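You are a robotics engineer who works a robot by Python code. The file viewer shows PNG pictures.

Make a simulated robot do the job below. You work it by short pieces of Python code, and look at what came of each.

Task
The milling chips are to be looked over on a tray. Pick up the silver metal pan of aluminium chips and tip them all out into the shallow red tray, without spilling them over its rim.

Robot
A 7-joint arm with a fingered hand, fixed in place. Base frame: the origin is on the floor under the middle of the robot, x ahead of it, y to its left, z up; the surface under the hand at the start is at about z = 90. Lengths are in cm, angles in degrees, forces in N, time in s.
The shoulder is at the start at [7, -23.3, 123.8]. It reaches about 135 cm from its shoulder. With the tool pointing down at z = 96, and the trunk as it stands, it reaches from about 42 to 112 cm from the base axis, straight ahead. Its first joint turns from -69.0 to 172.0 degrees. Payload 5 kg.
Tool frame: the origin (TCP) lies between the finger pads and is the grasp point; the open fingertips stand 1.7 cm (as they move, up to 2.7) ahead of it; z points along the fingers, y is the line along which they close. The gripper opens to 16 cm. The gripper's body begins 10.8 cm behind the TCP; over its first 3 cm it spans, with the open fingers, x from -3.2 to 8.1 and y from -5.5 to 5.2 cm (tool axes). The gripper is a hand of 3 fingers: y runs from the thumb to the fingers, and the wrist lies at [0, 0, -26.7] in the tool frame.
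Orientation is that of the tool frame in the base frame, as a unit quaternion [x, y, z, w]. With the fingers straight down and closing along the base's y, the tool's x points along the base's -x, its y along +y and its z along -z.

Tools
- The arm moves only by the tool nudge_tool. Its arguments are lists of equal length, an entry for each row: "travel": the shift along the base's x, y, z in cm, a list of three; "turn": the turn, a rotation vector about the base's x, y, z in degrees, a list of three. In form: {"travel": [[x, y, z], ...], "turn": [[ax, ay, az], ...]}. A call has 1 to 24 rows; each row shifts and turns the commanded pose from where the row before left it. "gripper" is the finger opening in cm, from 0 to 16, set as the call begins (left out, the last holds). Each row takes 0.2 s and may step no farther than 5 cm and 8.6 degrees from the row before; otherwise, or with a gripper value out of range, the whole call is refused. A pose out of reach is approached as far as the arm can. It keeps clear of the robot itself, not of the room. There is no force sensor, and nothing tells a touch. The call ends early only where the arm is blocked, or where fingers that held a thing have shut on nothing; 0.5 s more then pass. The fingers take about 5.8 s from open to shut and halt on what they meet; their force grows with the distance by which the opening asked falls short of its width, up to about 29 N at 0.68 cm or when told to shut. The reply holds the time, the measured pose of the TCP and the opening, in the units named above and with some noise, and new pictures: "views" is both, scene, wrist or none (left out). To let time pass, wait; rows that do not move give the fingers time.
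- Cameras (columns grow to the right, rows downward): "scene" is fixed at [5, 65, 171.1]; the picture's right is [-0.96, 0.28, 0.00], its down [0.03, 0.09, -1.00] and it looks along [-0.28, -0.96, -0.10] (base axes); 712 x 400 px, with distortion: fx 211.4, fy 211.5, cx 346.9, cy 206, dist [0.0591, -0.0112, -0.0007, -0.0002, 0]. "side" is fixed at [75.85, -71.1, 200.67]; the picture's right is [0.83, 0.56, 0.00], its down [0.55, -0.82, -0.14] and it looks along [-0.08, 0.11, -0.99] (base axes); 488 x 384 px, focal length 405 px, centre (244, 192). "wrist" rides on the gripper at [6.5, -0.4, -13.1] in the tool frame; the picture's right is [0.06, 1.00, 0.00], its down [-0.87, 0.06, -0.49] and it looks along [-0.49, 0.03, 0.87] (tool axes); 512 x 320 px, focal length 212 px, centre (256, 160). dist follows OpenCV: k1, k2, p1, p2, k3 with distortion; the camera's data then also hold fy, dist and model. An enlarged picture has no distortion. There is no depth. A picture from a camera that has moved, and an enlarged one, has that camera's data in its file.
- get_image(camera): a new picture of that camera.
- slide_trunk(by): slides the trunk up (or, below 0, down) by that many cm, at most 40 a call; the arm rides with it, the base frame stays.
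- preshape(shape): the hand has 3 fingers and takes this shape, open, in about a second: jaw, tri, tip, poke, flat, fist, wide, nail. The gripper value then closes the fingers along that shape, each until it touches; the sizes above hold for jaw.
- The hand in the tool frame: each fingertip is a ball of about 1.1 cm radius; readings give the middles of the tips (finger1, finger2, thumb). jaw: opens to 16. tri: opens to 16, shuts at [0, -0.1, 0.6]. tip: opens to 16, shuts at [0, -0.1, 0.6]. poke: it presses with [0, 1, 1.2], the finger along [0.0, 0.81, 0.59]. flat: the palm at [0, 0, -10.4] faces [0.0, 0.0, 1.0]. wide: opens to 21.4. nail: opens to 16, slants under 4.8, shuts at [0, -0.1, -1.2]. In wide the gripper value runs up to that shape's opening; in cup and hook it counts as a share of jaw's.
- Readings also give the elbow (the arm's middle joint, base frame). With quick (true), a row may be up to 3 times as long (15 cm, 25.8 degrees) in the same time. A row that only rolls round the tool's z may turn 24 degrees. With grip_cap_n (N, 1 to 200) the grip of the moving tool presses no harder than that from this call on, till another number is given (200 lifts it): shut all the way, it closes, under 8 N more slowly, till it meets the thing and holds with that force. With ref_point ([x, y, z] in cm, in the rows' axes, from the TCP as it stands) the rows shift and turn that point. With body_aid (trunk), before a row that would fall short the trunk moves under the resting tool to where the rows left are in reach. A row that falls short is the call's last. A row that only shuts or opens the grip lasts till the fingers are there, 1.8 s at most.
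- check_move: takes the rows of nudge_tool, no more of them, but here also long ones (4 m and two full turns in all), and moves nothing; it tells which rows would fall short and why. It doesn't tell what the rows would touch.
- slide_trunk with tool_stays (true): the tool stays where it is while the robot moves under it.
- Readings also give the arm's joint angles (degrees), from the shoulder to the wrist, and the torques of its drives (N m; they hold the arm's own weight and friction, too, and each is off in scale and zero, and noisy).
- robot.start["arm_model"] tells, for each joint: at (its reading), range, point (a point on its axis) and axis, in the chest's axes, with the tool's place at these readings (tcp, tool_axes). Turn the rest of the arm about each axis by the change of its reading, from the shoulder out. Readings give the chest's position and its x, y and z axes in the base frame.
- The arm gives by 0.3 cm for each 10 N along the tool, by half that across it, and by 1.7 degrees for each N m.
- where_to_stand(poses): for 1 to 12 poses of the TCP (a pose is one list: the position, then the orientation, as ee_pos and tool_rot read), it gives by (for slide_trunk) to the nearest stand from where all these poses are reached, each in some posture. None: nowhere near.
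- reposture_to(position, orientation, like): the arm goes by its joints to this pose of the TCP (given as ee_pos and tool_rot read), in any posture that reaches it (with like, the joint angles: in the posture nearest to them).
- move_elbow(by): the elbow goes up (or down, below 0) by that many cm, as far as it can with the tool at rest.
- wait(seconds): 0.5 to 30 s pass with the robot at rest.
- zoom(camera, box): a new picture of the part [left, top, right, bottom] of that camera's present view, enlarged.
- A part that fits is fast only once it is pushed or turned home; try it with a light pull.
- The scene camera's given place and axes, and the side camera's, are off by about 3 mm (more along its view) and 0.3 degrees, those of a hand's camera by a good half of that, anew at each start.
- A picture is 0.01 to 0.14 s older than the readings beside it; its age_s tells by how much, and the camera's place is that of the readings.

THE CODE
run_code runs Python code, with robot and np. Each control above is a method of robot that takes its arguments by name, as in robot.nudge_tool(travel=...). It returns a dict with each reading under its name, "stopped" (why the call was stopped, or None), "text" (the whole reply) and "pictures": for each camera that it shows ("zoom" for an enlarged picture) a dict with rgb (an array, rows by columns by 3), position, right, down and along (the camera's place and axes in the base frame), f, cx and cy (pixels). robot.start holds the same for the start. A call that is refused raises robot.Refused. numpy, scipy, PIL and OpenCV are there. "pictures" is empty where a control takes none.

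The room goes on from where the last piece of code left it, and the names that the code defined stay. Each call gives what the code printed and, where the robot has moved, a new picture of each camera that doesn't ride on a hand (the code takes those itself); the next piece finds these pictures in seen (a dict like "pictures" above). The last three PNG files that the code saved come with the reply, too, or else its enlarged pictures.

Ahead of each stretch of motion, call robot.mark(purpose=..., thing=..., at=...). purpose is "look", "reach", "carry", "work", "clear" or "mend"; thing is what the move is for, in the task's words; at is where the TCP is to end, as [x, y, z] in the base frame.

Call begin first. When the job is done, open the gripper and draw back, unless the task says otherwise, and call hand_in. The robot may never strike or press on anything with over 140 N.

Request:
begin()

```text
The code runs in /workdir/runs/start0.
t: 0.0
ee_pos: [61.05, -51.94, 121.6]
tool_rot: [-0.001, 1.0, 0.0, 0.0]
width: 15.99
shape: jaw
fingertips: [[1.48, 9.03, 0.7], [-1.5, 8.98, 0.72], [-0.02, -9.16, 0.53]]
joint angles: [-10.5, 135.5, 15.7, 110.2, -72.1, 41.2, 37.9]
joint torques: [22.14, 31.6, 14.55, -8.34, -0.32, -0.21, -0.29]
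elbow: [18.16, -61.88, 163.42]
trunk travel left (down, up): [-62.8, 31.2]
chest position: [0.37, -0.7, 123.66]
chest axes: [[1.0, 0.0004, -0.0028], [-0.0004, 1.0, 0.0051], [0.0028, -0.0051, 1.0]]
at 0 s; pictures: scene, side
```

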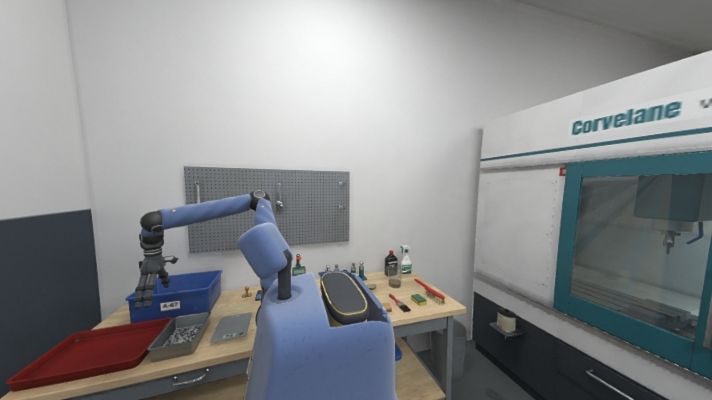

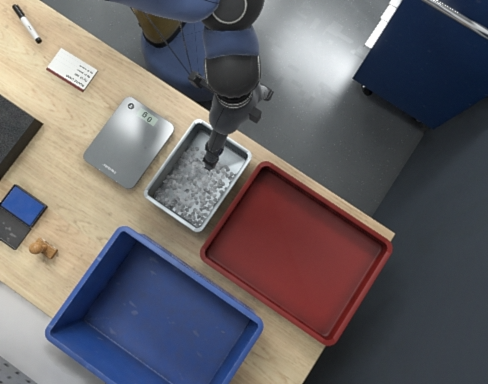

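```python
from PIL import Image
print(robot.start.keys())
print(robot.start['arm_model'])
def save(p,n,s=1):
    im=Image.fromarray(np.asarray(p['rgb']).astype('uint8'))
    if s!=1: im=im.resize((int(im.width*s),int(im.height*s)),Image.LANCZOS)
    im.save(n)
z1=robot.zoom(camera='side',box=[130,105,270,245])['pictures']['zoom']
z2=robot.zoom(camera='scene',box=[130,295,230,375])['pictures']['zoom']
w0=robot.get_image(camera='wrist')['pictures']['wrist']
for p in (z1,z2,w0): print({k:v for k,v in p.items() if k!='rgb'},p['rgb'].shape)
save(z1,'z1.png');save(z2,'z2.png');save(w0,'w0.png',2)
```

```text
dict_keys(['stopped', 'text', 't', 'ee_pos', 'tool_rot', 'width', 'shape', 'fingertips', 'joint angles', 'joint torques', 'elbow', 'trunk travel left (down, up)', 'chest position', 'chest axes', 'pictures', 'arm_model'])
{'at': [-10.48, 135.49, 15.69, 110.22, -72.07, 41.19, 37.88], 'range': [[-66.0, 170.0], [-23.0, 147.0], [-147.0, 147.0], [2.0, 144.0], [-84.0, 84.0], [-115.0, 115.0], [-172.0, 172.0]], 'point': [[6.66, -13.9, 0.14], [6.66, -22.69, 0.19], [8.81, -34.44, 12.07], [17.53, -61.13, 39.84], [56.44, -45.44, 32.53], [60.29, -50.41, 25.5], [60.31, -50.46, 20.0]], 'axis': [[0.0, -1.0, 0.0051], [-0.9838, 0.0009, 0.1792], [0.1278, -0.6974, 0.7052], [-0.1451, 0.6902, 0.7089], [0.459, -0.5878, 0.6662], [0.7892, 0.6141, -0.002], [0.0047, -0.0093, -0.9999]], 'slides': [False, False, False, False, False, False, False], 'tcp': [60.41, -50.65, -1.17], 'tool_axes': [[-1.0, -0.0002, -0.0047], [-0.0002, 1.0, -0.0093], [0.0047, -0.0093, -0.9999]]}
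{'position': array([ 75.85, -71.1 , 200.67]), 'right': array([0.8287, 0.5597, 0.    ]), 'down': array([ 0.5544, -0.8208, -0.1372]), 'along': array([-0.0768,  0.1137, -0.9905]), 'f': 1112.0, 'cx': 364.7, 'cy': 238.6, 'age_s': 0.094} (384, 488, 3)
{'position': array([  5. ,  65. , 171.1]), 'right': array([-0.9605,  0.2783,  0.    ]), 'down': array([ 0.0274,  0.0947, -0.9951]), 'along': array([-0.2769, -0.9558, -0.0986]), 'f': 1085.9, 'cx': 1173.6, 'cy': -435.4, 'age_s': 0.057} (398, 712, 3)
{'position': array([ 54.6 , -52.24, 134.76]), 'right': array([-0.0623,  0.998 ,  0.0018]), 'down': array([0.8695, 0.0533, 0.491 ]), 'along': array([ 0.49  ,  0.0322, -0.8711]), 'f': 212.4, 'cx': 256.0, 'cy': 160.0, 'age_s': 0.016} (320, 512, 3)
at 0 s; pictures: z1.png, z2.png, w0.png
```

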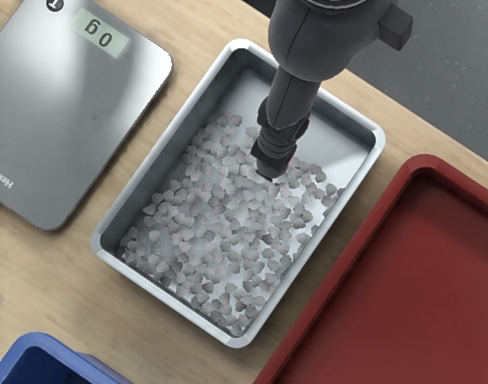

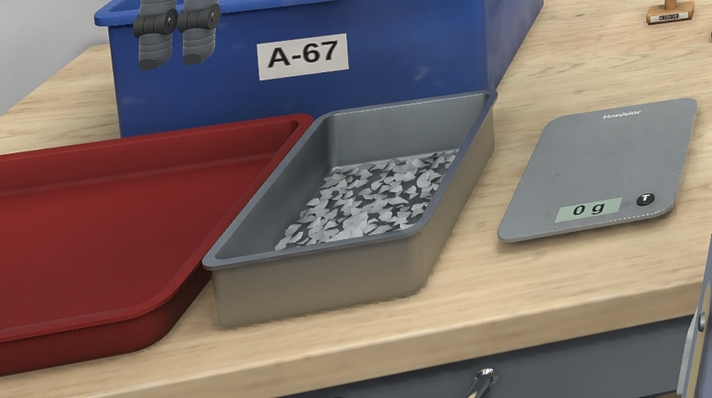

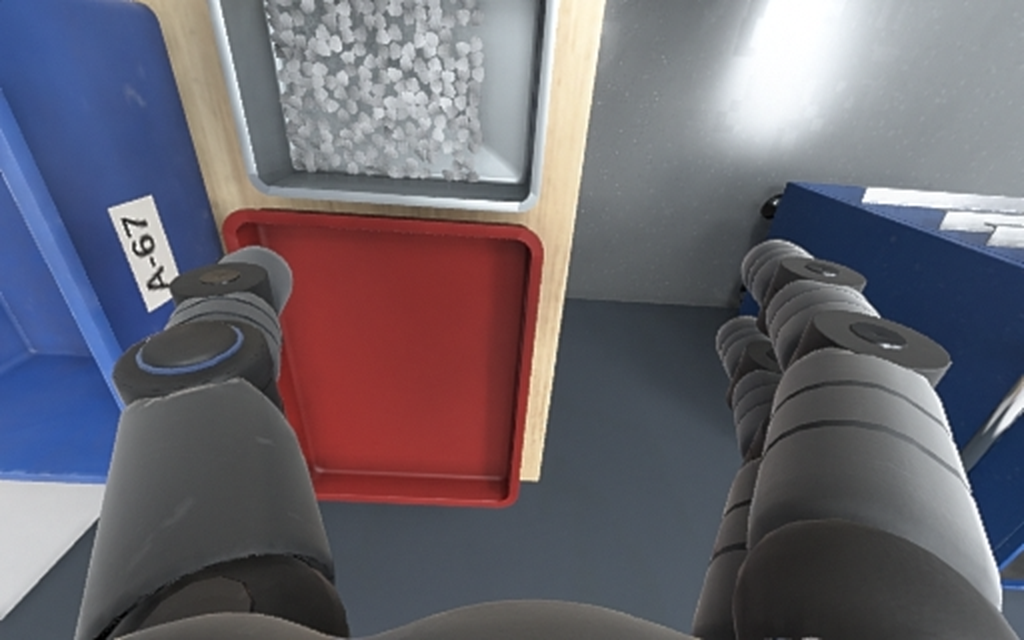

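```python
def ray(p,u,v):
    d=np.array(p['along'])+np.array(p['right'])*(u-p['cx'])/p['f']+np.array(p['down'])*(v-p['cy'])/p['f']
    return np.array(p['position'],float),d/np.linalg.norm(d)
def onz(p,u,v,z):
    o,d=ray(p,u,v);return o+d*(z-o[2])/d[2]
def tri(*obs):
    A=np.zeros((3,3));b=np.zeros(3);rs=[ray(*o) for o in obs]
    for o,d in rs:
        M=np.eye(3)-np.outer(d,d);A+=M;b+=M@o
    x=np.linalg.solve(A,b)
    return x.round(2),[round(float(np.linalg.norm(np.cross(x-o,d))),2) for o,d in rs]
def proj(p,X):
    X=np.asarray(X,float)-p['position']
    z=X@p['along'];return np.stack([p['cx']+p['f']*(X@p['right'])/z,p['cy']+p['f']*(X@p['down'])/z],-1)
print(tri((z1,238,36),(z2,418,234)))
print(tri((z1,389,135),(z2,197,268),(w0,269,106)))
print(tri((z1,240,353),(z2,319,113),(w0,127,97)))
print(tri((z1,86,246),(z2,500,90)))
z3=robot.zoom(camera='side',box=[190,150,410,355])['pictures']['zoom']
z4=robot.zoom(camera='scene',box=[0,300,180,400])['pictures']['zoom']
z5=robot.zoom(camera='scene',box=[140,305,220,370])['pictures']['zoom']
save(z3,'z3.png',2);save(z4,'z4.png',2);save(z5,'z5.png',2)
```

```text
(array([ 47.14, -49.37,  96.74]), [0.63, 0.63])
(array([ 64.67, -49.3 ,  97.06]), [0.63, 0.62, 0.08])
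(array([ 64.85, -74.15,  97.08]), [0.73, 0.92, 0.25])
(array([ 47.06, -74.19,  96.84]), [0.65, 0.65])
at 0 s; pictures: z3.png, z4.png, z5.png
```

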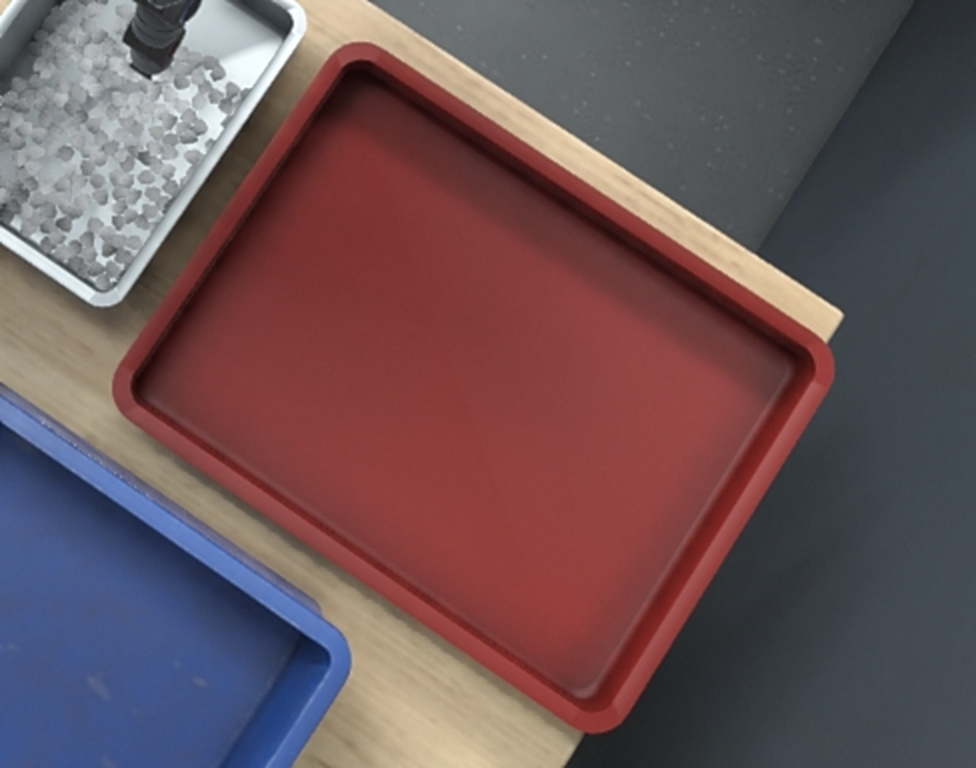

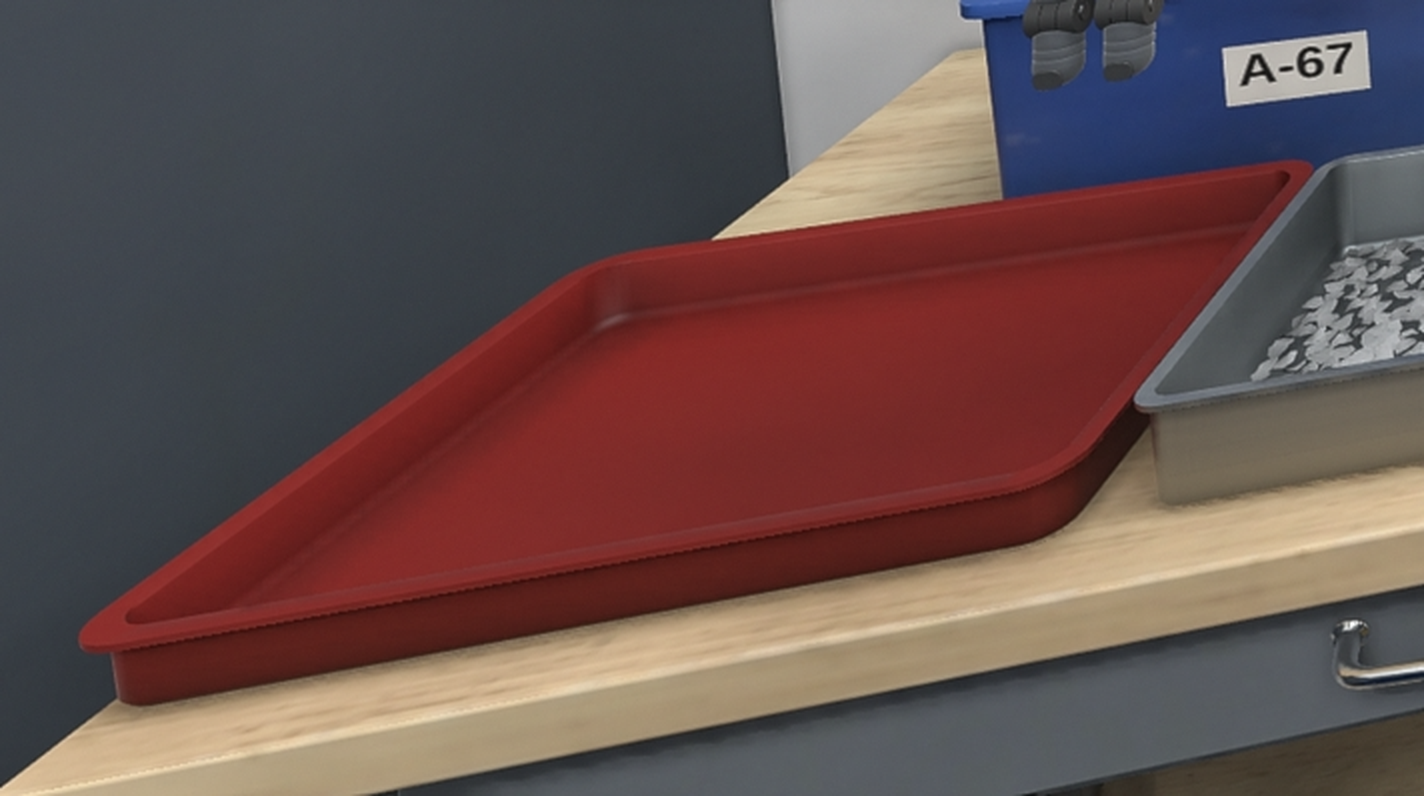

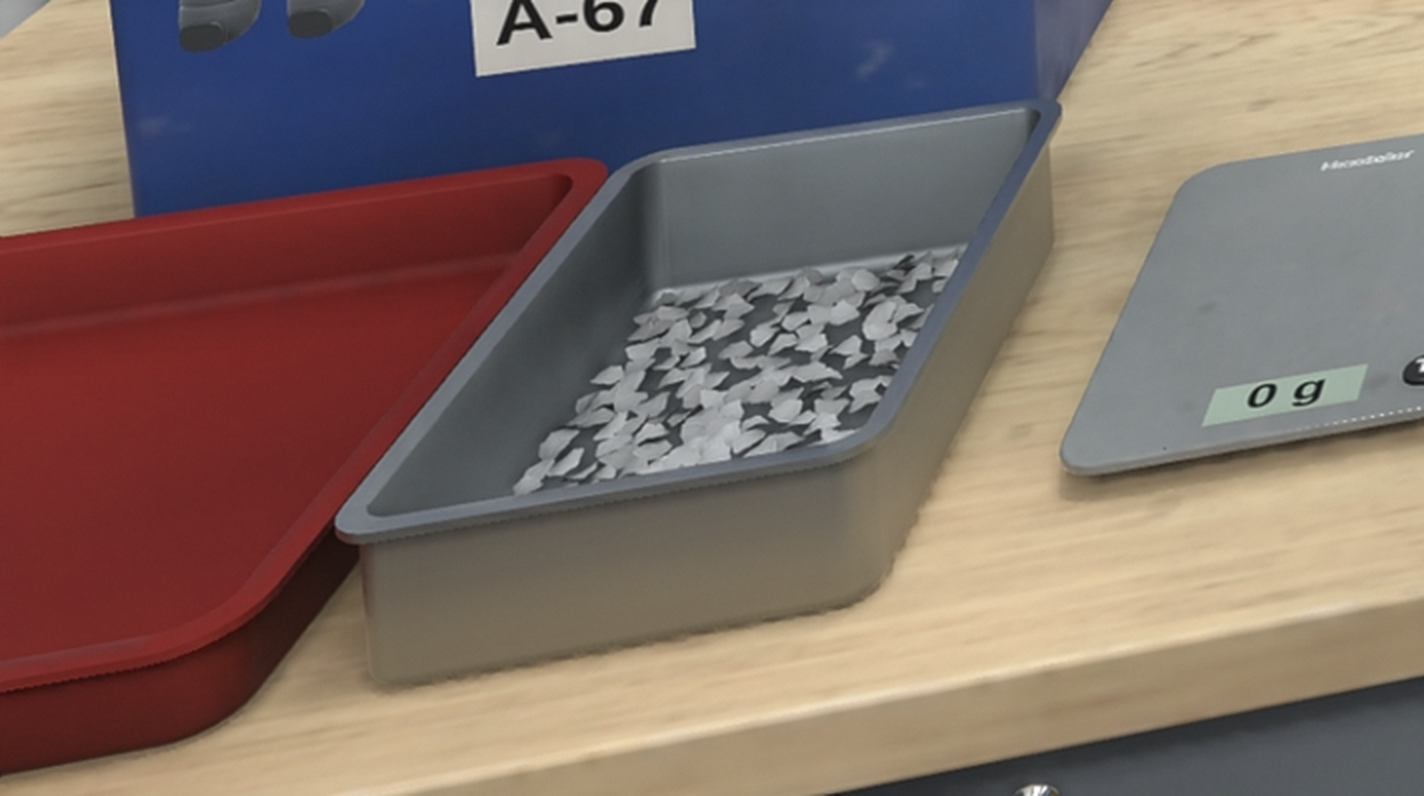

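```python
import cv2
print('tray')
print(tri((z3,352/2,28/2),(z4,1062/2,478/2),(w0,546/2,226/2)))
print(tri((z3,846/2,353/2),(z4,58/2,655/2),(w0,517/2,508/2)))
print(tri((z3,610/2,747/2),(z4,597/2,255/2)))
print(tri((z3,100/2,402/2),(z4,1325/2,155/2),(w0,219/2,206/2)))
print('table corner', tri((z3,843/2,315/2),(w0,540/2,481/2)))
side=robot.get_image(camera='side')['pictures']['side']
def ortho(p,z,x0,x1,y0,y1,s=20):
    xs=np.arange(x0,x1,1/s);ys=np.arange(y1,y0,-1/s)
    X,Y=np.meshgrid(xs,ys);P=np.stack([X,Y,np.full_like(X,z)],-1)
    uv=proj(p,P).astype('float32')
    im=cv2.remap(np.asarray(p['rgb']).astype('uint8'),uv[...,0]-.5,uv[...,1]-.5,cv2.INTER_CUBIC)
    im=np.ascontiguousarray(im)
    for x in range(int(np.ceil(x0/5)*5),int(x1),5):
        cv2.line(im,(int((x-x0)*s),0),(int((x-x0)*s),im.shape[0]),(0,255,0),1);cv2.putText(im,str(x),(int((x-x0)*s)+2,12),0,.45,(255,255,0),1)
    for y in range(int(np.ceil(y0/5)*5),int(y1),5):
        cv2.line(im,(0,int((y1-y)*s)),(im.shape[1],int((y1-y)*s)),(0,255,0),1);cv2.putText(im,str(y),(2,int((y1-y)*s)-2),0,.45,(255,255,0),1)
    return im
a=ortho(z1,96.5,42,72,-79,-44);b=ortho(w0,96.5,42,72,-79,-44);c=ortho(z5,96.5,42,72,-79,-44)
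Image.fromarray(np.hstack([a,b,c])).save('o1.png')
Image.fromarray(ortho(side,94,15,125,-125,-35,10)).save('o2.png')
z6=robot.zoom(camera='scene',box=[0,170,400,400])['pictures']['zoom'];save(z6,'z6.png',2)
```

```text
tray
(array([ 67.06, -48.  ,  94.36]), [0.37, 0.74, 0.39])
(array([108.28, -48.04,  94.48]), [0.39, 0.34, 0.11])
(array([108.64, -79.32,  94.63]), [0.37, 0.37])
(array([ 67.22, -79.59,  94.22]), [0.45, 0.78, 0.52])
table corner (array([107.68, -44.79,  90.1 ]), [0.26, 0.26])
at 0 s; pictures: o1.png, o2.png, z6.png
```

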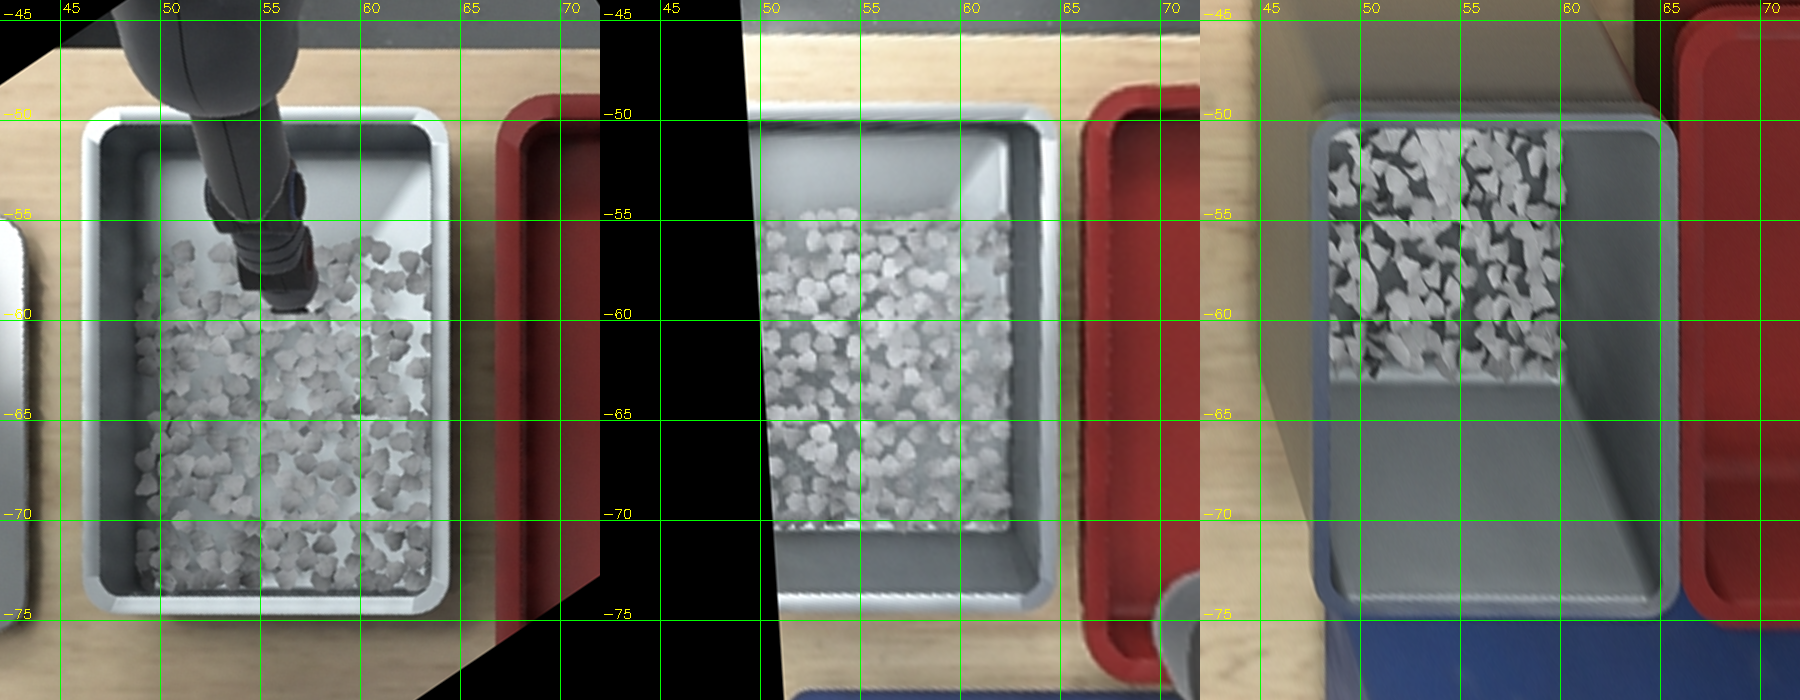

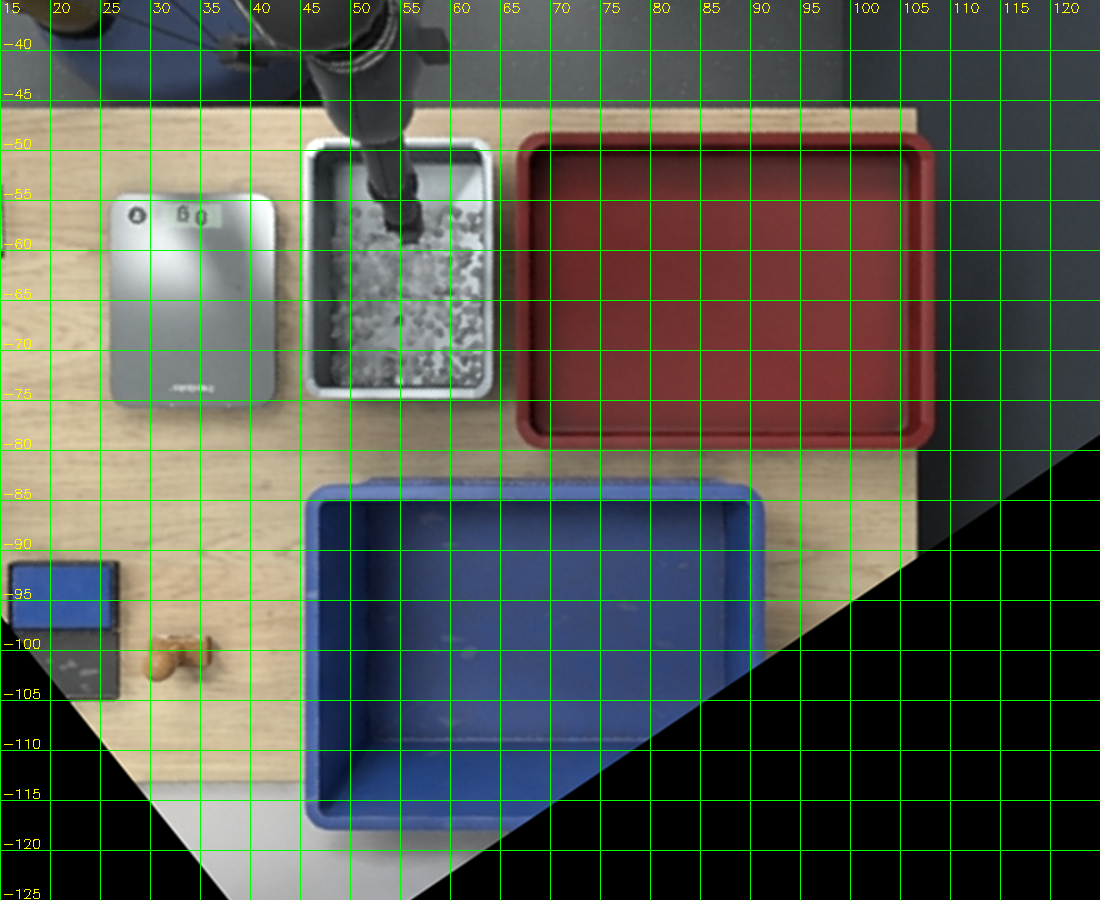

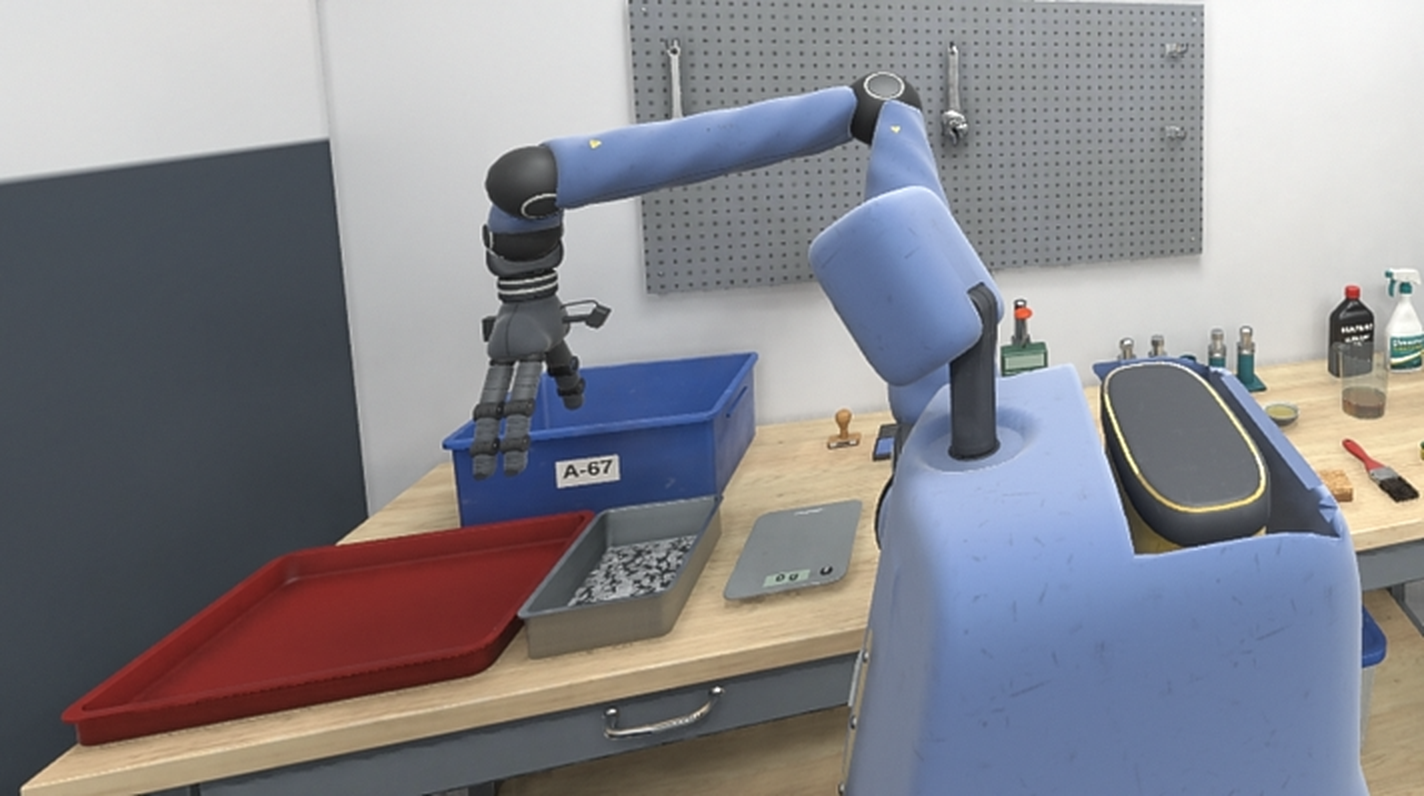

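```python
h1=robot.zoom(camera='scene',box=[120,240,190,312])['pictures']['zoom'];save(h1,'h1.png',2)
h2=robot.zoom(camera='side',box=[180,70,290,175])['pictures']['zoom'];save(h2,'h2.png',2)
print('bin',tri((side,122,224),(z6,716/2,414/2)),tri((side,266,321),(z6,440/2,444/2)))
print('scale',tri((side,176,125),(z6,721/2,600/2)))
print(robot.check_move(travel=[[-5,2,-20]],turn=[[0,-45,0]]))
```

```text
bin (array([ 50.15, -81.96, 107.66]), [0.56, 0.56]) (array([ 89.26, -81.33, 108.1 ]), [0.53, 0.53])
scale (array([ 41.98, -53.35,  91.92]), [0.71, 0.71])
{'stopped': None, 'text': 'would fall short: row 1 (row 1: joint 4 at its end (1 is at the shoulder); short by 0.7 cm and 2.0 degrees; the last pose is in reach with the trunk moved by 5.0 cm; with body_aid the robot looks for a place from which the rows are in reach)\nfingertips at the last pose, as now bent (base frame): [[55.4, -40.8, 100.3], [57.5, -40.8, 102.4], [56.3, -59.0, 101.5]]', 'would fall short': 'row 1 (row 1: joint 4 at its end (1 is at the shoulder); short by 0.7 cm and 2.0 degrees; the last pose is in reach with the trunk moved by 5.0 cm; with body_aid the robot looks for a place from which the rows are in reach)', 'fingertips at the last pose, as now bent (base frame)': [[55.4, -40.8, 100.3], [57.5, -40.8, 102.4], [56.3, -59.0, 101.5]], 'pictures': {}}
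at 0 s; pictures: scene, side, h1.png, h2.png
```

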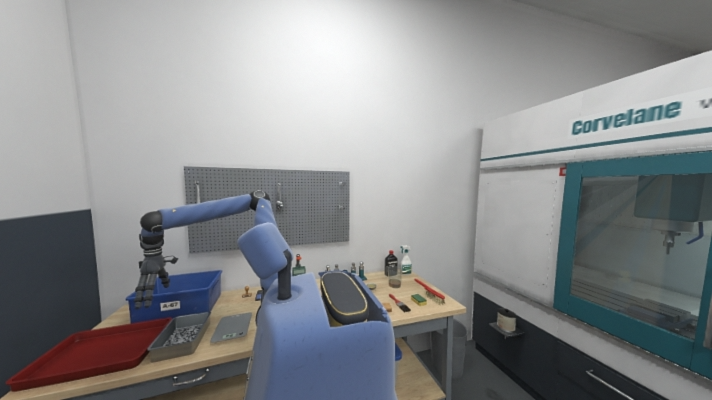

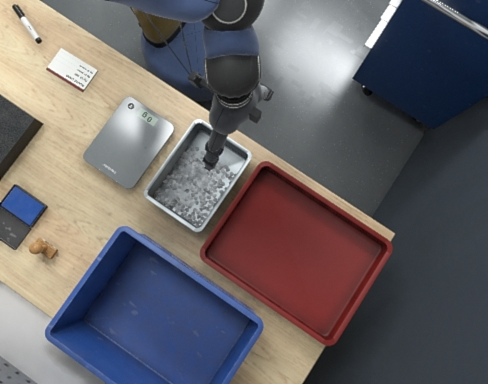

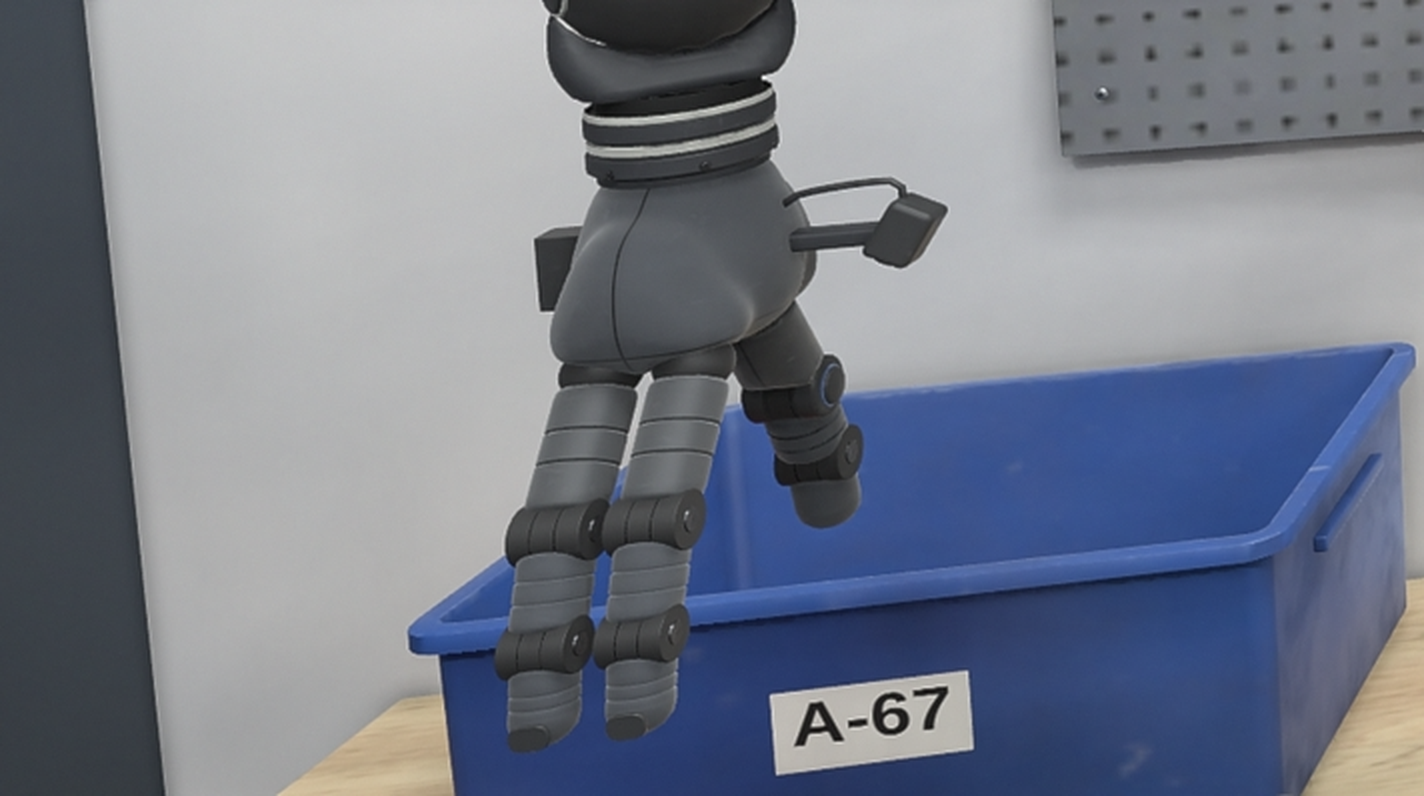

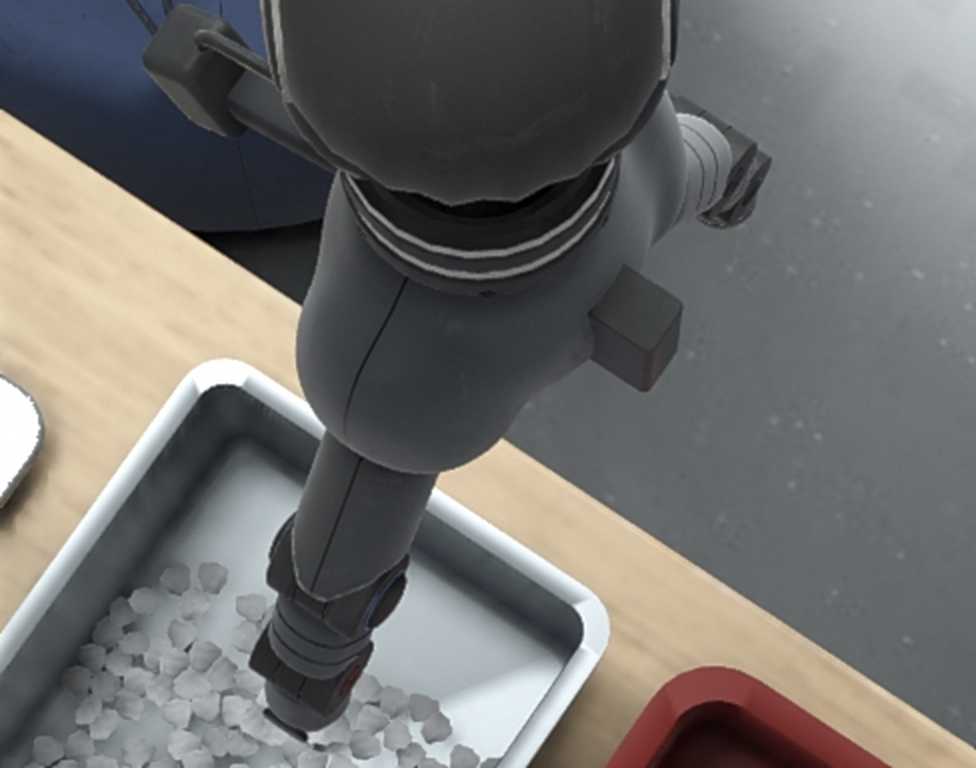

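```python
from scipy.spatial.transform import Rotation as Rot, Slerp
from scipy.optimize import least_squares
am=robot.start['arm_model']
AT=np.array(am['at']);RG=np.array(am['range']);PT=np.array(am['point']);AX=np.array(am['axis']);AX/=np.linalg.norm(AX,axis=1)[:,None]
CP=np.array(robot.start['chest position']);CA=np.array(robot.start['chest axes']).T
def rod(a,t):
    K=np.array([[0,-a[2],a[1]],[a[2],0,-a[0]],[-a[1],a[0],0]]);return np.eye(3)+np.sin(t)*K+(1-np.cos(t))*K@K
def fk(q,dz=0):
    R=np.eye(3);t=np.zeros(3);pts=[];axs=[]
    for i in range(7):
        pts.append(R@PT[i]+t);axs.append(R@AX[i])
        Ri=rod(AX[i],np.radians(q[i]-AT[i]));t=t+R@(PT[i]-Ri@PT[i]);R=R@Ri
    c=CP+[0,0,dz]
    return CA@(R@np.array(am['tcp'])+t)+c,CA@R@np.array(am['tool_axes']).T,np.array(pts)@CA.T+c,np.array(axs)@CA.T
def ik(p,R,q0,dz=0,n=25):
    q=np.array(q0,float)
    for it in range(n):
        pp,RR,pts,axs=fk(q,dz)
        e=np.r_[(p-pp)/40,Rot.from_matrix(R@RR.T).as_rotvec()]
        J=np.vstack([np.cross(axs,pp-pts).T/40,axs.T])
        Ji=J.T@np.linalg.inv(J@J.T+1e-4*np.eye(6))
        g=np.clip(RG[:,0]+20-q,0,None)-np.clip(q-RG[:,1]+20,0,None)
        dq=np.degrees(Ji@e)+((np.eye(7)-Ji@J)@g*0.15 if it<5 else 0)
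        q=np.clip(q+np.clip(dq,-10,10),RG[:,0],RG[:,1])
        if it>5 and np.linalg.norm(e)<1e-4:break
    return q,np.linalg.norm(e)*40
rx=lambda a:rod([1,0,0],np.radians(a));ry=lambda a:rod([0,1,0],np.radians(a));rz=lambda a:rod([0,0,1],np.radians(a))
RD=np.diag([-1.,1,-1])
PC=np.array([55.7,-61.9,90.0]) # pan frame origin: middle of its underside
PH=6.5
def pan_pts():
    L=[]
    for (hx,hy,z) in((9.15,12.7,PH),(8.3,11.85,0),(8.3,11.85,3)):
        for s in np.linspace(-1,1,13):
            L+=[[s*hx,hy,z],[s*hx,-hy,z],[hx,s*hy,z],[-hx,s*hy,z]]
    return np.array(L)
PP=pan_pts()
BOX={'table':([-60,-115,80],[107.7,-44.8,90]),'bin':([50,-112,90],[89.5,-81,108]),'scale':([25,-76,90],[42.3,-53.5,92]),
 'rimW':([67,-79.6,90],[68.7,-48,94.4]),'rimE':([106.8,-79.6,90],[108.5,-48,94.4]),'rimN':([67,-49.7,90],[108.5,-48,94.4]),'rimS':([67,-79.6,90],[108.5,-77.9,94.4])}
def clear(P,r=0,skip=()):
    best=(99,None)
    for k,(lo,hi) in BOX.items():
        if k in skip:continue
        d=np.maximum(np.array(lo)-P,P-np.array(hi));dd=np.linalg.norm(np.clip(d,0,None),axis=1)+np.minimum(d.max(1),0)-r
        if dd.min()<best[0]:best=(round(float(dd.min()),1),k)
    return best
HS=np.array([[0,3,-12,3.5],[0,-3,-12,3.5],[0,0,-17,4.5],[0,0,-22,5],[0,0,-26.7,5.5],[7,-.4,-14,2.2],[-4,0,-13,1.5],[1.5,4.5,-6,1.5],[-1.5,4.5,-6,1.5],[0,-4.5,-6,1.5]])
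def armclear(q,dz):
    p,R,pts,_=fk(q,dz)
    P=np.vstack([HS[:,:3]@R.T+p,[pts[3]+(pts[4]-pts[3])*s for s in np.linspace(0,1,8)]]);r=np.r_[HS[:,3],[6]*8]
    return clear(P,r)
def sim(a,flip,psi,lean,dz,tmax=140,lip=(88,-64),v=False):
    Rg=ry(-a)@RD@rz(flip);pg=np.array([55.7+3*np.tan(np.radians(a))*.5,-50.05,92.8])
    q=AT.copy();p0=np.array([61.05,-51.94,121.6]);err=0;mar=99;cl=(99,None);tr=0
    poses=[(p0+(pg-p0)*s,ry(-a*s)@RD@rz(flip*s)) for s in np.linspace(0,1,10)]
    for s in np.linspace(0,1,16):
        th=tmax*s;u=min(1,s*2)
        Rp=rz(psi*u)@rod([np.cos(np.radians(lean)),np.sin(np.radians(lean)),0],np.radians(th))
        l=np.array([0,-12.7,PH]);o=np.r_[(PC+l)[:2]*(1-u)+np.array(lip)*u,0]-Rp@l
        o[2]=(98*(1-u)+93*u)-(PP@Rp.T)[:,2].min()
        poses.append((o+Rp@(pg-PC),Rp@Rg))
    for i,(p,R) in enumerate(poses):
        q1,e=ik(p,R,q,dz);tr+=np.abs(q1-q).max() if i else 0;q=q1;err=max(err,e);m=np.minimum(q-RG[:,0],RG[:,1]-q);mar=min(mar,m.min())
        c=armclear(q,dz)
        if i>10 and c[0]<cl[0]:cl=c
        if v:print(i,p.round(0),q.round(0),round(e,2),c,fk(q,dz)[2][3].round(0))
    return round(err,1),round(mar),cl,round(tr)
import time;t=time.time()
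for a in (25,40):
  for flip in (0,-180):
    for psi in (0,-45,-90,-135):
      for lean in (0,25):
        for dz in (20,):
          print(a,flip,psi,lean,dz,sim(a,flip,psi,lean,dz))
print(time.time()-t)
```

```text
25 0 0 0 20 (np.float64(83.0), 0, (14.4, 'bin'), 347)
25 0 0 25 20 (np.float64(85.5), 0, (15.4, 'rimW'), 277)
25 0 -45 0 20 (np.float64(37.6), 0, (2.8, 'bin'), 236)
25 0 -45 25 20 (np.float64(76.8), 0, (14.5, 'rimW'), 301)
25 0 -90 0 20 (np.float64(24.5), 0, (6.4, 'bin'), 314)
25 0 -90 25 20 (np.float64(33.0), 0, (1.6, 'bin'), 268)
25 0 -135 0 20 (np.float64(111.1), 0, (12.9, 'rimW'), 486)
25 0 -135 25 20 (np.float64(19.1), 0, (8.2, 'bin'), 304)
25 -180 0 0 20 (np.float64(124.2), 0, (14.3, 'bin'), 620)
25 -180 0 25 20 (np.float64(85.5), 0, (15.2, 'rimW'), 409)
25 -180 -45 0 20 (np.float64(37.6), 0, (2.8, 'bin'), 344)
25 -180 -45 25 20 (np.float64(75.6), 0, (14.5, 'rimW'), 437)
25 -180 -90 0 20 (np.float64(19.6), 0, (6.8, 'bin'), 460)
25 -180 -90 25 20 (np.float64(33.0), 0, (1.6, 'bin'), 388)
25 -180 -135 0 20 (np.float64(74.4), 0, (0.8, 'bin'), 494)
25 -180 -135 25 20 (np.float64(14.4), 0, (9.1, 'rimW'), 414)
40 0 0 0 20 (np.float64(66.0), 0, (10.2, 'bin'), 321)
40 0 0 25 20 (np.float64(124.9), 0, (15.2, 'rimW'), 420)
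40 0 -45 0 20 (np.float64(0.0), 8, (-3.7, 'scale'), 239)
40 0 -45 25 20 (np.float64(62.0), 0, (14.1, 'rimW'), 316)
40 0 -90 0 20 (np.float64(0.5), 0, (-4.1, 'table'), 370)
40 0 -90 25 20 (np.float64(0.0), 7, (-1.8, 'bin'), 296)
40 0 -135 0 20 (np.float64(36.5), 0, (2.2, 'table'), 302)
40 0 -135 25 20 (np.float64(24.0), 0, (11.0, 'bin'), 379)
40 -180 0 0 20 (np.float64(66.6), 0, (9.8, 'bin'), 435)
40 -180 0 25 20 (np.float64(124.9), 0, (15.2, 'rimW'), 548)
40 -180 -45 0 20 (np.float64(36.7), 0, (3.6, 'bin'), 376)
40 -180 -45 25 20 (np.float64(60.8), 0, (13.3, 'bin'), 426)
40 -180 -90 0 20 (np.float64(18.1), 0, (10.0, 'rimW'), 422)
40 -180 -90 25 20 (np.float64(28.2), 0, (1.0, 'bin'), 444)
40 -180 -135 0 20 (np.float64(65.3), 0, (2.6, 'bin'), 518)
40 -180 -135 25 20 (np.float64(11.9), 0, (10.2, 'bin'), 556)
2.2994067668914795
at 0 s; pictures: none, as the robot has not moved
```

```python
def pourpose(daz,waz,th,lip=(88,-64),zl=93):
    # daz: azimuth of the pouring side in the pan frame; waz: azimuth of pouring in the base frame
    d=np.array([np.cos(np.radians(daz)),np.sin(np.radians(daz)),0])
    Rp=rz(waz-daz)@rod(np.cross([0,0,1],d),np.radians(th))
    l=np.array([0,12.7*np.sign(d[1]),PH]) if abs(d[1])>abs(d[0]) else np.array([9.15*np.sign(d[0]),0,PH])
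    o=np.r_[lip,0]-Rp@l;o[2]=zl-(PP@Rp.T)[:,2].min()
    return o,Rp
def grasp(wall,a):
    if wall=='N': return np.array([55.7,-50.05,92.8]),ry(-a)@RD
    if wall=='W': return np.array([47.4,-61.9,93.5]),rx(-a)@rz(-90)@RD
    if wall=='E': return np.array([64.0,-61.9,93.5]),rx(-a)@rz(-90)@RD
rng=np.random.default_rng(0)
RG0=RG.copy();RG[6]=[-720,720]
seeds=[AT]+[np.r_[rng.uniform(RG[:6,0],RG[:6,1]),0] for _ in range(7)]
def best(p,R,dzs=(0,25)):
    b=None
    for dz in dzs:
        for s in seeds:
            q,e=ik(p,R,s,dz,30)
            if e>3:continue
            q,e=ik(p,R,q,dz,12)
            if e>.1:continue
            m=np.minimum(q-RG[:,0],RG[:,1]-q).min();c=armclear(q,dz)
            sc=min(m/3,c[0])
            if b is None or sc>b[0]:b=(round(sc,1),round(m),c,dz,q.round(0).tolist())
    return b
t=time.time();res=[]
for wall,dazs in (('N',(-90,0,180)),('W',(-90,90,0))):
  for a in (-40,0,40):
    pg,Rg=grasp(wall,a);print('grasp',wall,a,best(pg+[0,0,5],Rg))
    for daz in dazs:
      for waz in (0,45,90,135,180,225,270):
        o,Rp=pourpose(daz,waz,135);p=o+Rp@(pg-PC);R=Rp@Rg
        if clear(HS[:,:3]@R.T+p,HS[:,3])[0]<-1: continue
        b=best(p,R)
        if b and b[0]>-1:print('   ',daz,waz,b)
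print(time.time()-t)
```

```text
grasp N -40 (np.float64(4.9), 15, (8.3, 'rimN'), 25, [99.0, -7.0, 132.0, 94.0, 52.0, 46.0, 96.0])
    -90 45 (np.float64(5.5), 16, (6.5, 'rimN'), 25, [58.0, -7.0, 51.0, 23.0, 62.0, 82.0, -37.0])
    -90 90 (6.9, 23, (6.9, 'rimN'), 0, [19.0, -0.0, 8.0, 108.0, 25.0, 2.0, -53.0])
    180 135 (1.8, 10, (1.8, 'table'), 0, [27.0, -13.0, 20.0, 103.0, 29.0, -16.0, -125.0])
    180 180 (-0.1, 28, (-0.1, 'rimW'), 0, [24.0, 77.0, -50.0, 116.0, 36.0, -26.0, -27.0])
grasp N 0 (np.float64(6.3), 19, (12.3, 'rimN'), 0, [-21.0, 124.0, 10.0, 125.0, -60.0, 18.0, 49.0])
    -90 90 (np.float64(3.4), 10, (6.0, 'rimN'), 25, [46.0, -12.0, 41.0, 41.0, 74.0, 83.0, 4.0])
    -90 135 (0.6, 16, (0.6, 'table'), 0, [14.0, -7.0, 23.0, 112.0, 8.0, 17.0, -23.0])
grasp N 40 (np.float64(4.2), 12, (9.9, 'table'), 25, [89.0, 93.0, -129.0, 132.0, -13.0, -39.0, 6.0])
    -90 135 (np.float64(3.6), 11, (6.9, 'rimN'), 0, [32.0, -12.0, 14.0, 94.0, 56.0, 39.0, -13.0])
    -90 180 (2.1, 8, (2.1, 'table'), 25, [12.0, -15.0, 45.0, 99.0, -6.0, 26.0, 10.0])
    0 45 (np.float64(1.5), 4, (3.3, 'rimN'), 0, [84.0, -19.0, 102.0, 56.0, 36.0, 101.0, 50.0])
    0 90 (np.float64(0.6), 2, (1.1, 'rimN'), 0, [36.0, -21.0, 28.0, 99.0, 55.0, 20.0, 44.0])
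    0 135 (1.1, 11, (1.1, 'rimW'), 0, [109.0, 67.0, -135.0, 114.0, -73.0, -99.0, -79.0])
grasp W -40 (4.2, 17, (4.2, 'bin'), 0, [25.0, 106.0, -36.0, 105.0, -67.0, 51.0, 103.0])
    90 45 (np.float64(0.3), 1, (2.5, 'rimN'), 0, [88.0, -10.0, 113.0, 40.0, 44.0, 114.0, -118.0])
    90 90 (np.float64(1.4), 4, (2.3, 'rimN'), 0, [35.0, -7.0, 7.0, 92.0, 80.0, 11.0, -128.0])
    90 135 (-0.7, 3, (-0.7, 'rimW'), 0, [-53.0, 144.0, -11.0, 119.0, 52.0, -100.0, 26.0])
    90 180 (-0.7, 40, (-0.7, 'rimW'), 0, [41.0, 91.0, -72.0, 104.0, 37.0, -10.0, -7.0])
    0 90 (np.float64(0.3), 1, (0.7, 'rimN'), 0, [69.0, -9.0, 72.0, 39.0, 19.0, 114.0, 138.0])
    0 135 (0.8, 4, (0.8, 'rimN'), 25, [52.0, -16.0, 100.0, 50.0, -80.0, 59.0, 94.0])
grasp W 0 (np.float64(8.5), 26, (11.0, 'scale'), 25, [101.0, 3.0, 120.0, 118.0, 58.0, -4.0, 153.0])
grasp W 40 (np.float64(2.2), 7, (9.6, 'scale'), 0, [-29.0, 137.0, 6.0, 137.0, -77.0, -9.0, 157.0])
    -90 90 (np.float64(3.6), 11, (4.2, 'rimN'), 0, [55.0, -12.0, 24.0, 60.0, 72.0, 27.0, 64.0])
    -90 135 (np.float64(3.6), 11, (4.3, 'rimN'), 0, [82.0, 57.0, -96.0, 108.0, -57.0, -104.0, -113.0])
    -90 180 (np.float64(2.4), 7, (3.1, 'rimW'), 0, [109.0, -5.0, 140.0, 119.0, -21.0, -106.0, -29.0])
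    0 45 (0.9, 8, (0.9, 'rimN'), 0, [46.0, -15.0, 35.0, 69.0, 32.0, 51.0, 102.0])
    0 90 (0.7, 3, (0.7, 'rimN'), 25, [57.0, -20.0, 118.0, 72.0, -81.0, 0.0, 79.0])
4.9286088943481445
at 0 s; pictures: none, as the robot has not moved
```

```python
RG[:]=RG0
def sm(s): s=np.clip(s,0,1);return s*s*(3-2*s)
def pp2(daz,yaw,th,lipxy,zl):
    d=np.array([np.cos(np.radians(daz)),np.sin(np.radians(daz)),0])
    Rp=rz(yaw)@rod(np.cross([0,0,1],d),np.radians(th))
    l=lipof(daz)
    o=np.r_[lipxy,0]-Rp@l;o[2]=zl-(PP@Rp.T)[:,2].min()
    return o,Rp
def lipof(daz):
    return np.array([9.15*np.clip(1.2*np.cos(np.radians(daz)),-1,1),12.7*np.clip(1.2*np.sin(np.radians(daz)),-1,1),PH])
def sim2(wall,a,flip,daz,yaw,dz,tmax=140,lip=(88,-64),v=False):
    pg,Rg=grasp(wall,a);Rt=Rg@(rz(-90)@RD if wall!='N' else RD).T
    roll=(90 if wall!='N' else 0)+flip;Rg=Rt@RD@rz(roll);rv=Rot.from_matrix(Rt).as_rotvec()
    q=AT.copy();p0=np.array([61.05,-51.94,121.6]);err=0;mar=(99,0);cl=(99,None);tr=0
    for d_ in np.linspace(0,dz,4):q,e=ik(p0,RD,q,d_)
    poses=[(p0+(pg-p0)*s,Rot.from_rotvec(rv*s).as_matrix()@RD@rz(roll*s)) for s in np.linspace(0,1,10)]
    for s in np.linspace(0,1,20):
        u=min(1,s*2.5);th=tmax*max(0,(s-.15)/.85)
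        o,Rp=pp2(daz,yaw*u,th,(PC+lipof(daz))[:2]*(1-u)+np.array(lip)*u,98*(1-u)+93*u)
        poses.append((o+Rp@(pg-PC),Rp@Rg))
    for i,(p,R) in enumerate(poses):
        q1,e=ik(p,R,q,dz);tr+=np.abs(q1-q).max();q=q1
        m=np.minimum(q-RG[:,0],RG[:,1]-q)
        if m.min()<mar[0]:mar=(round(m.min()),int(m.argmin())+1,i)
        c=armclear(q,dz)
        if i>10 and c[0]<cl[0]:cl=c
        if v:print(i,p.round(0),q.round(0),round(e,2),c,fk(q,dz)[2][3].round(0))
        if e>.5:return None
    return mar,cl,round(tr),q.round(0).tolist()
t=time.time();res=[]
for wall,aa,dazs in (('N',(30,45,55),(-75,-60,-45,-30,-15)),('N',(-30,-45,-55),(-105,-120,-135,-150,-165)),('W',(30,45,55),(-75,-60,-45,-30,-15,0)),('W',(-30,-45),(75,45,15)),('E',(30,45,55),(-105,-135,-165))):
  for a in aa:
   for flip in (0,-180):
    for daz in dazs:
      for yaw in range(-120,151,30):
        for dz in (0,25):
          if time.time()-t>100:break
          r=sim2(wall,a,flip,daz,yaw,dz)
          if r and r[1][0]>1.5:res.append(((wall,a,flip,daz,yaw,dz),r))
print(time.time()-t,len(res))
for r in sorted(res,key=lambda r:r[1][2])[:70]:print(r)
```

```text
98.23987126350403 4
(('N', 55, 0, -75, -90, 25), ((11, 4, 10), (2.9, 'scale'), 308, [-6.0, 41.0, -11.0, 102.0, 59.0, -13.0, 72.0]))
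(('N', 55, 0, -60, -90, 25), ((11, 4, 10), (1.8, 'bin'), 353, [36.0, -1.0, 85.0, 91.0, -68.0, -25.0, 45.0]))
(('N', 55, 0, -60, -120, 25), ((11, 4, 10), (4.2, 'table'), 365, [-6.0, 31.0, -0.0, 107.0, 52.0, -19.0, 67.0]))
(('N', 55, 0, -45, -120, 25), ((4, 5, 29), (2.1, 'bin'), 430, [57.0, -3.0, 110.0, 94.0, -80.0, -47.0, 39.0]))
at 0 s; pictures: none, as the robot has not moved
```

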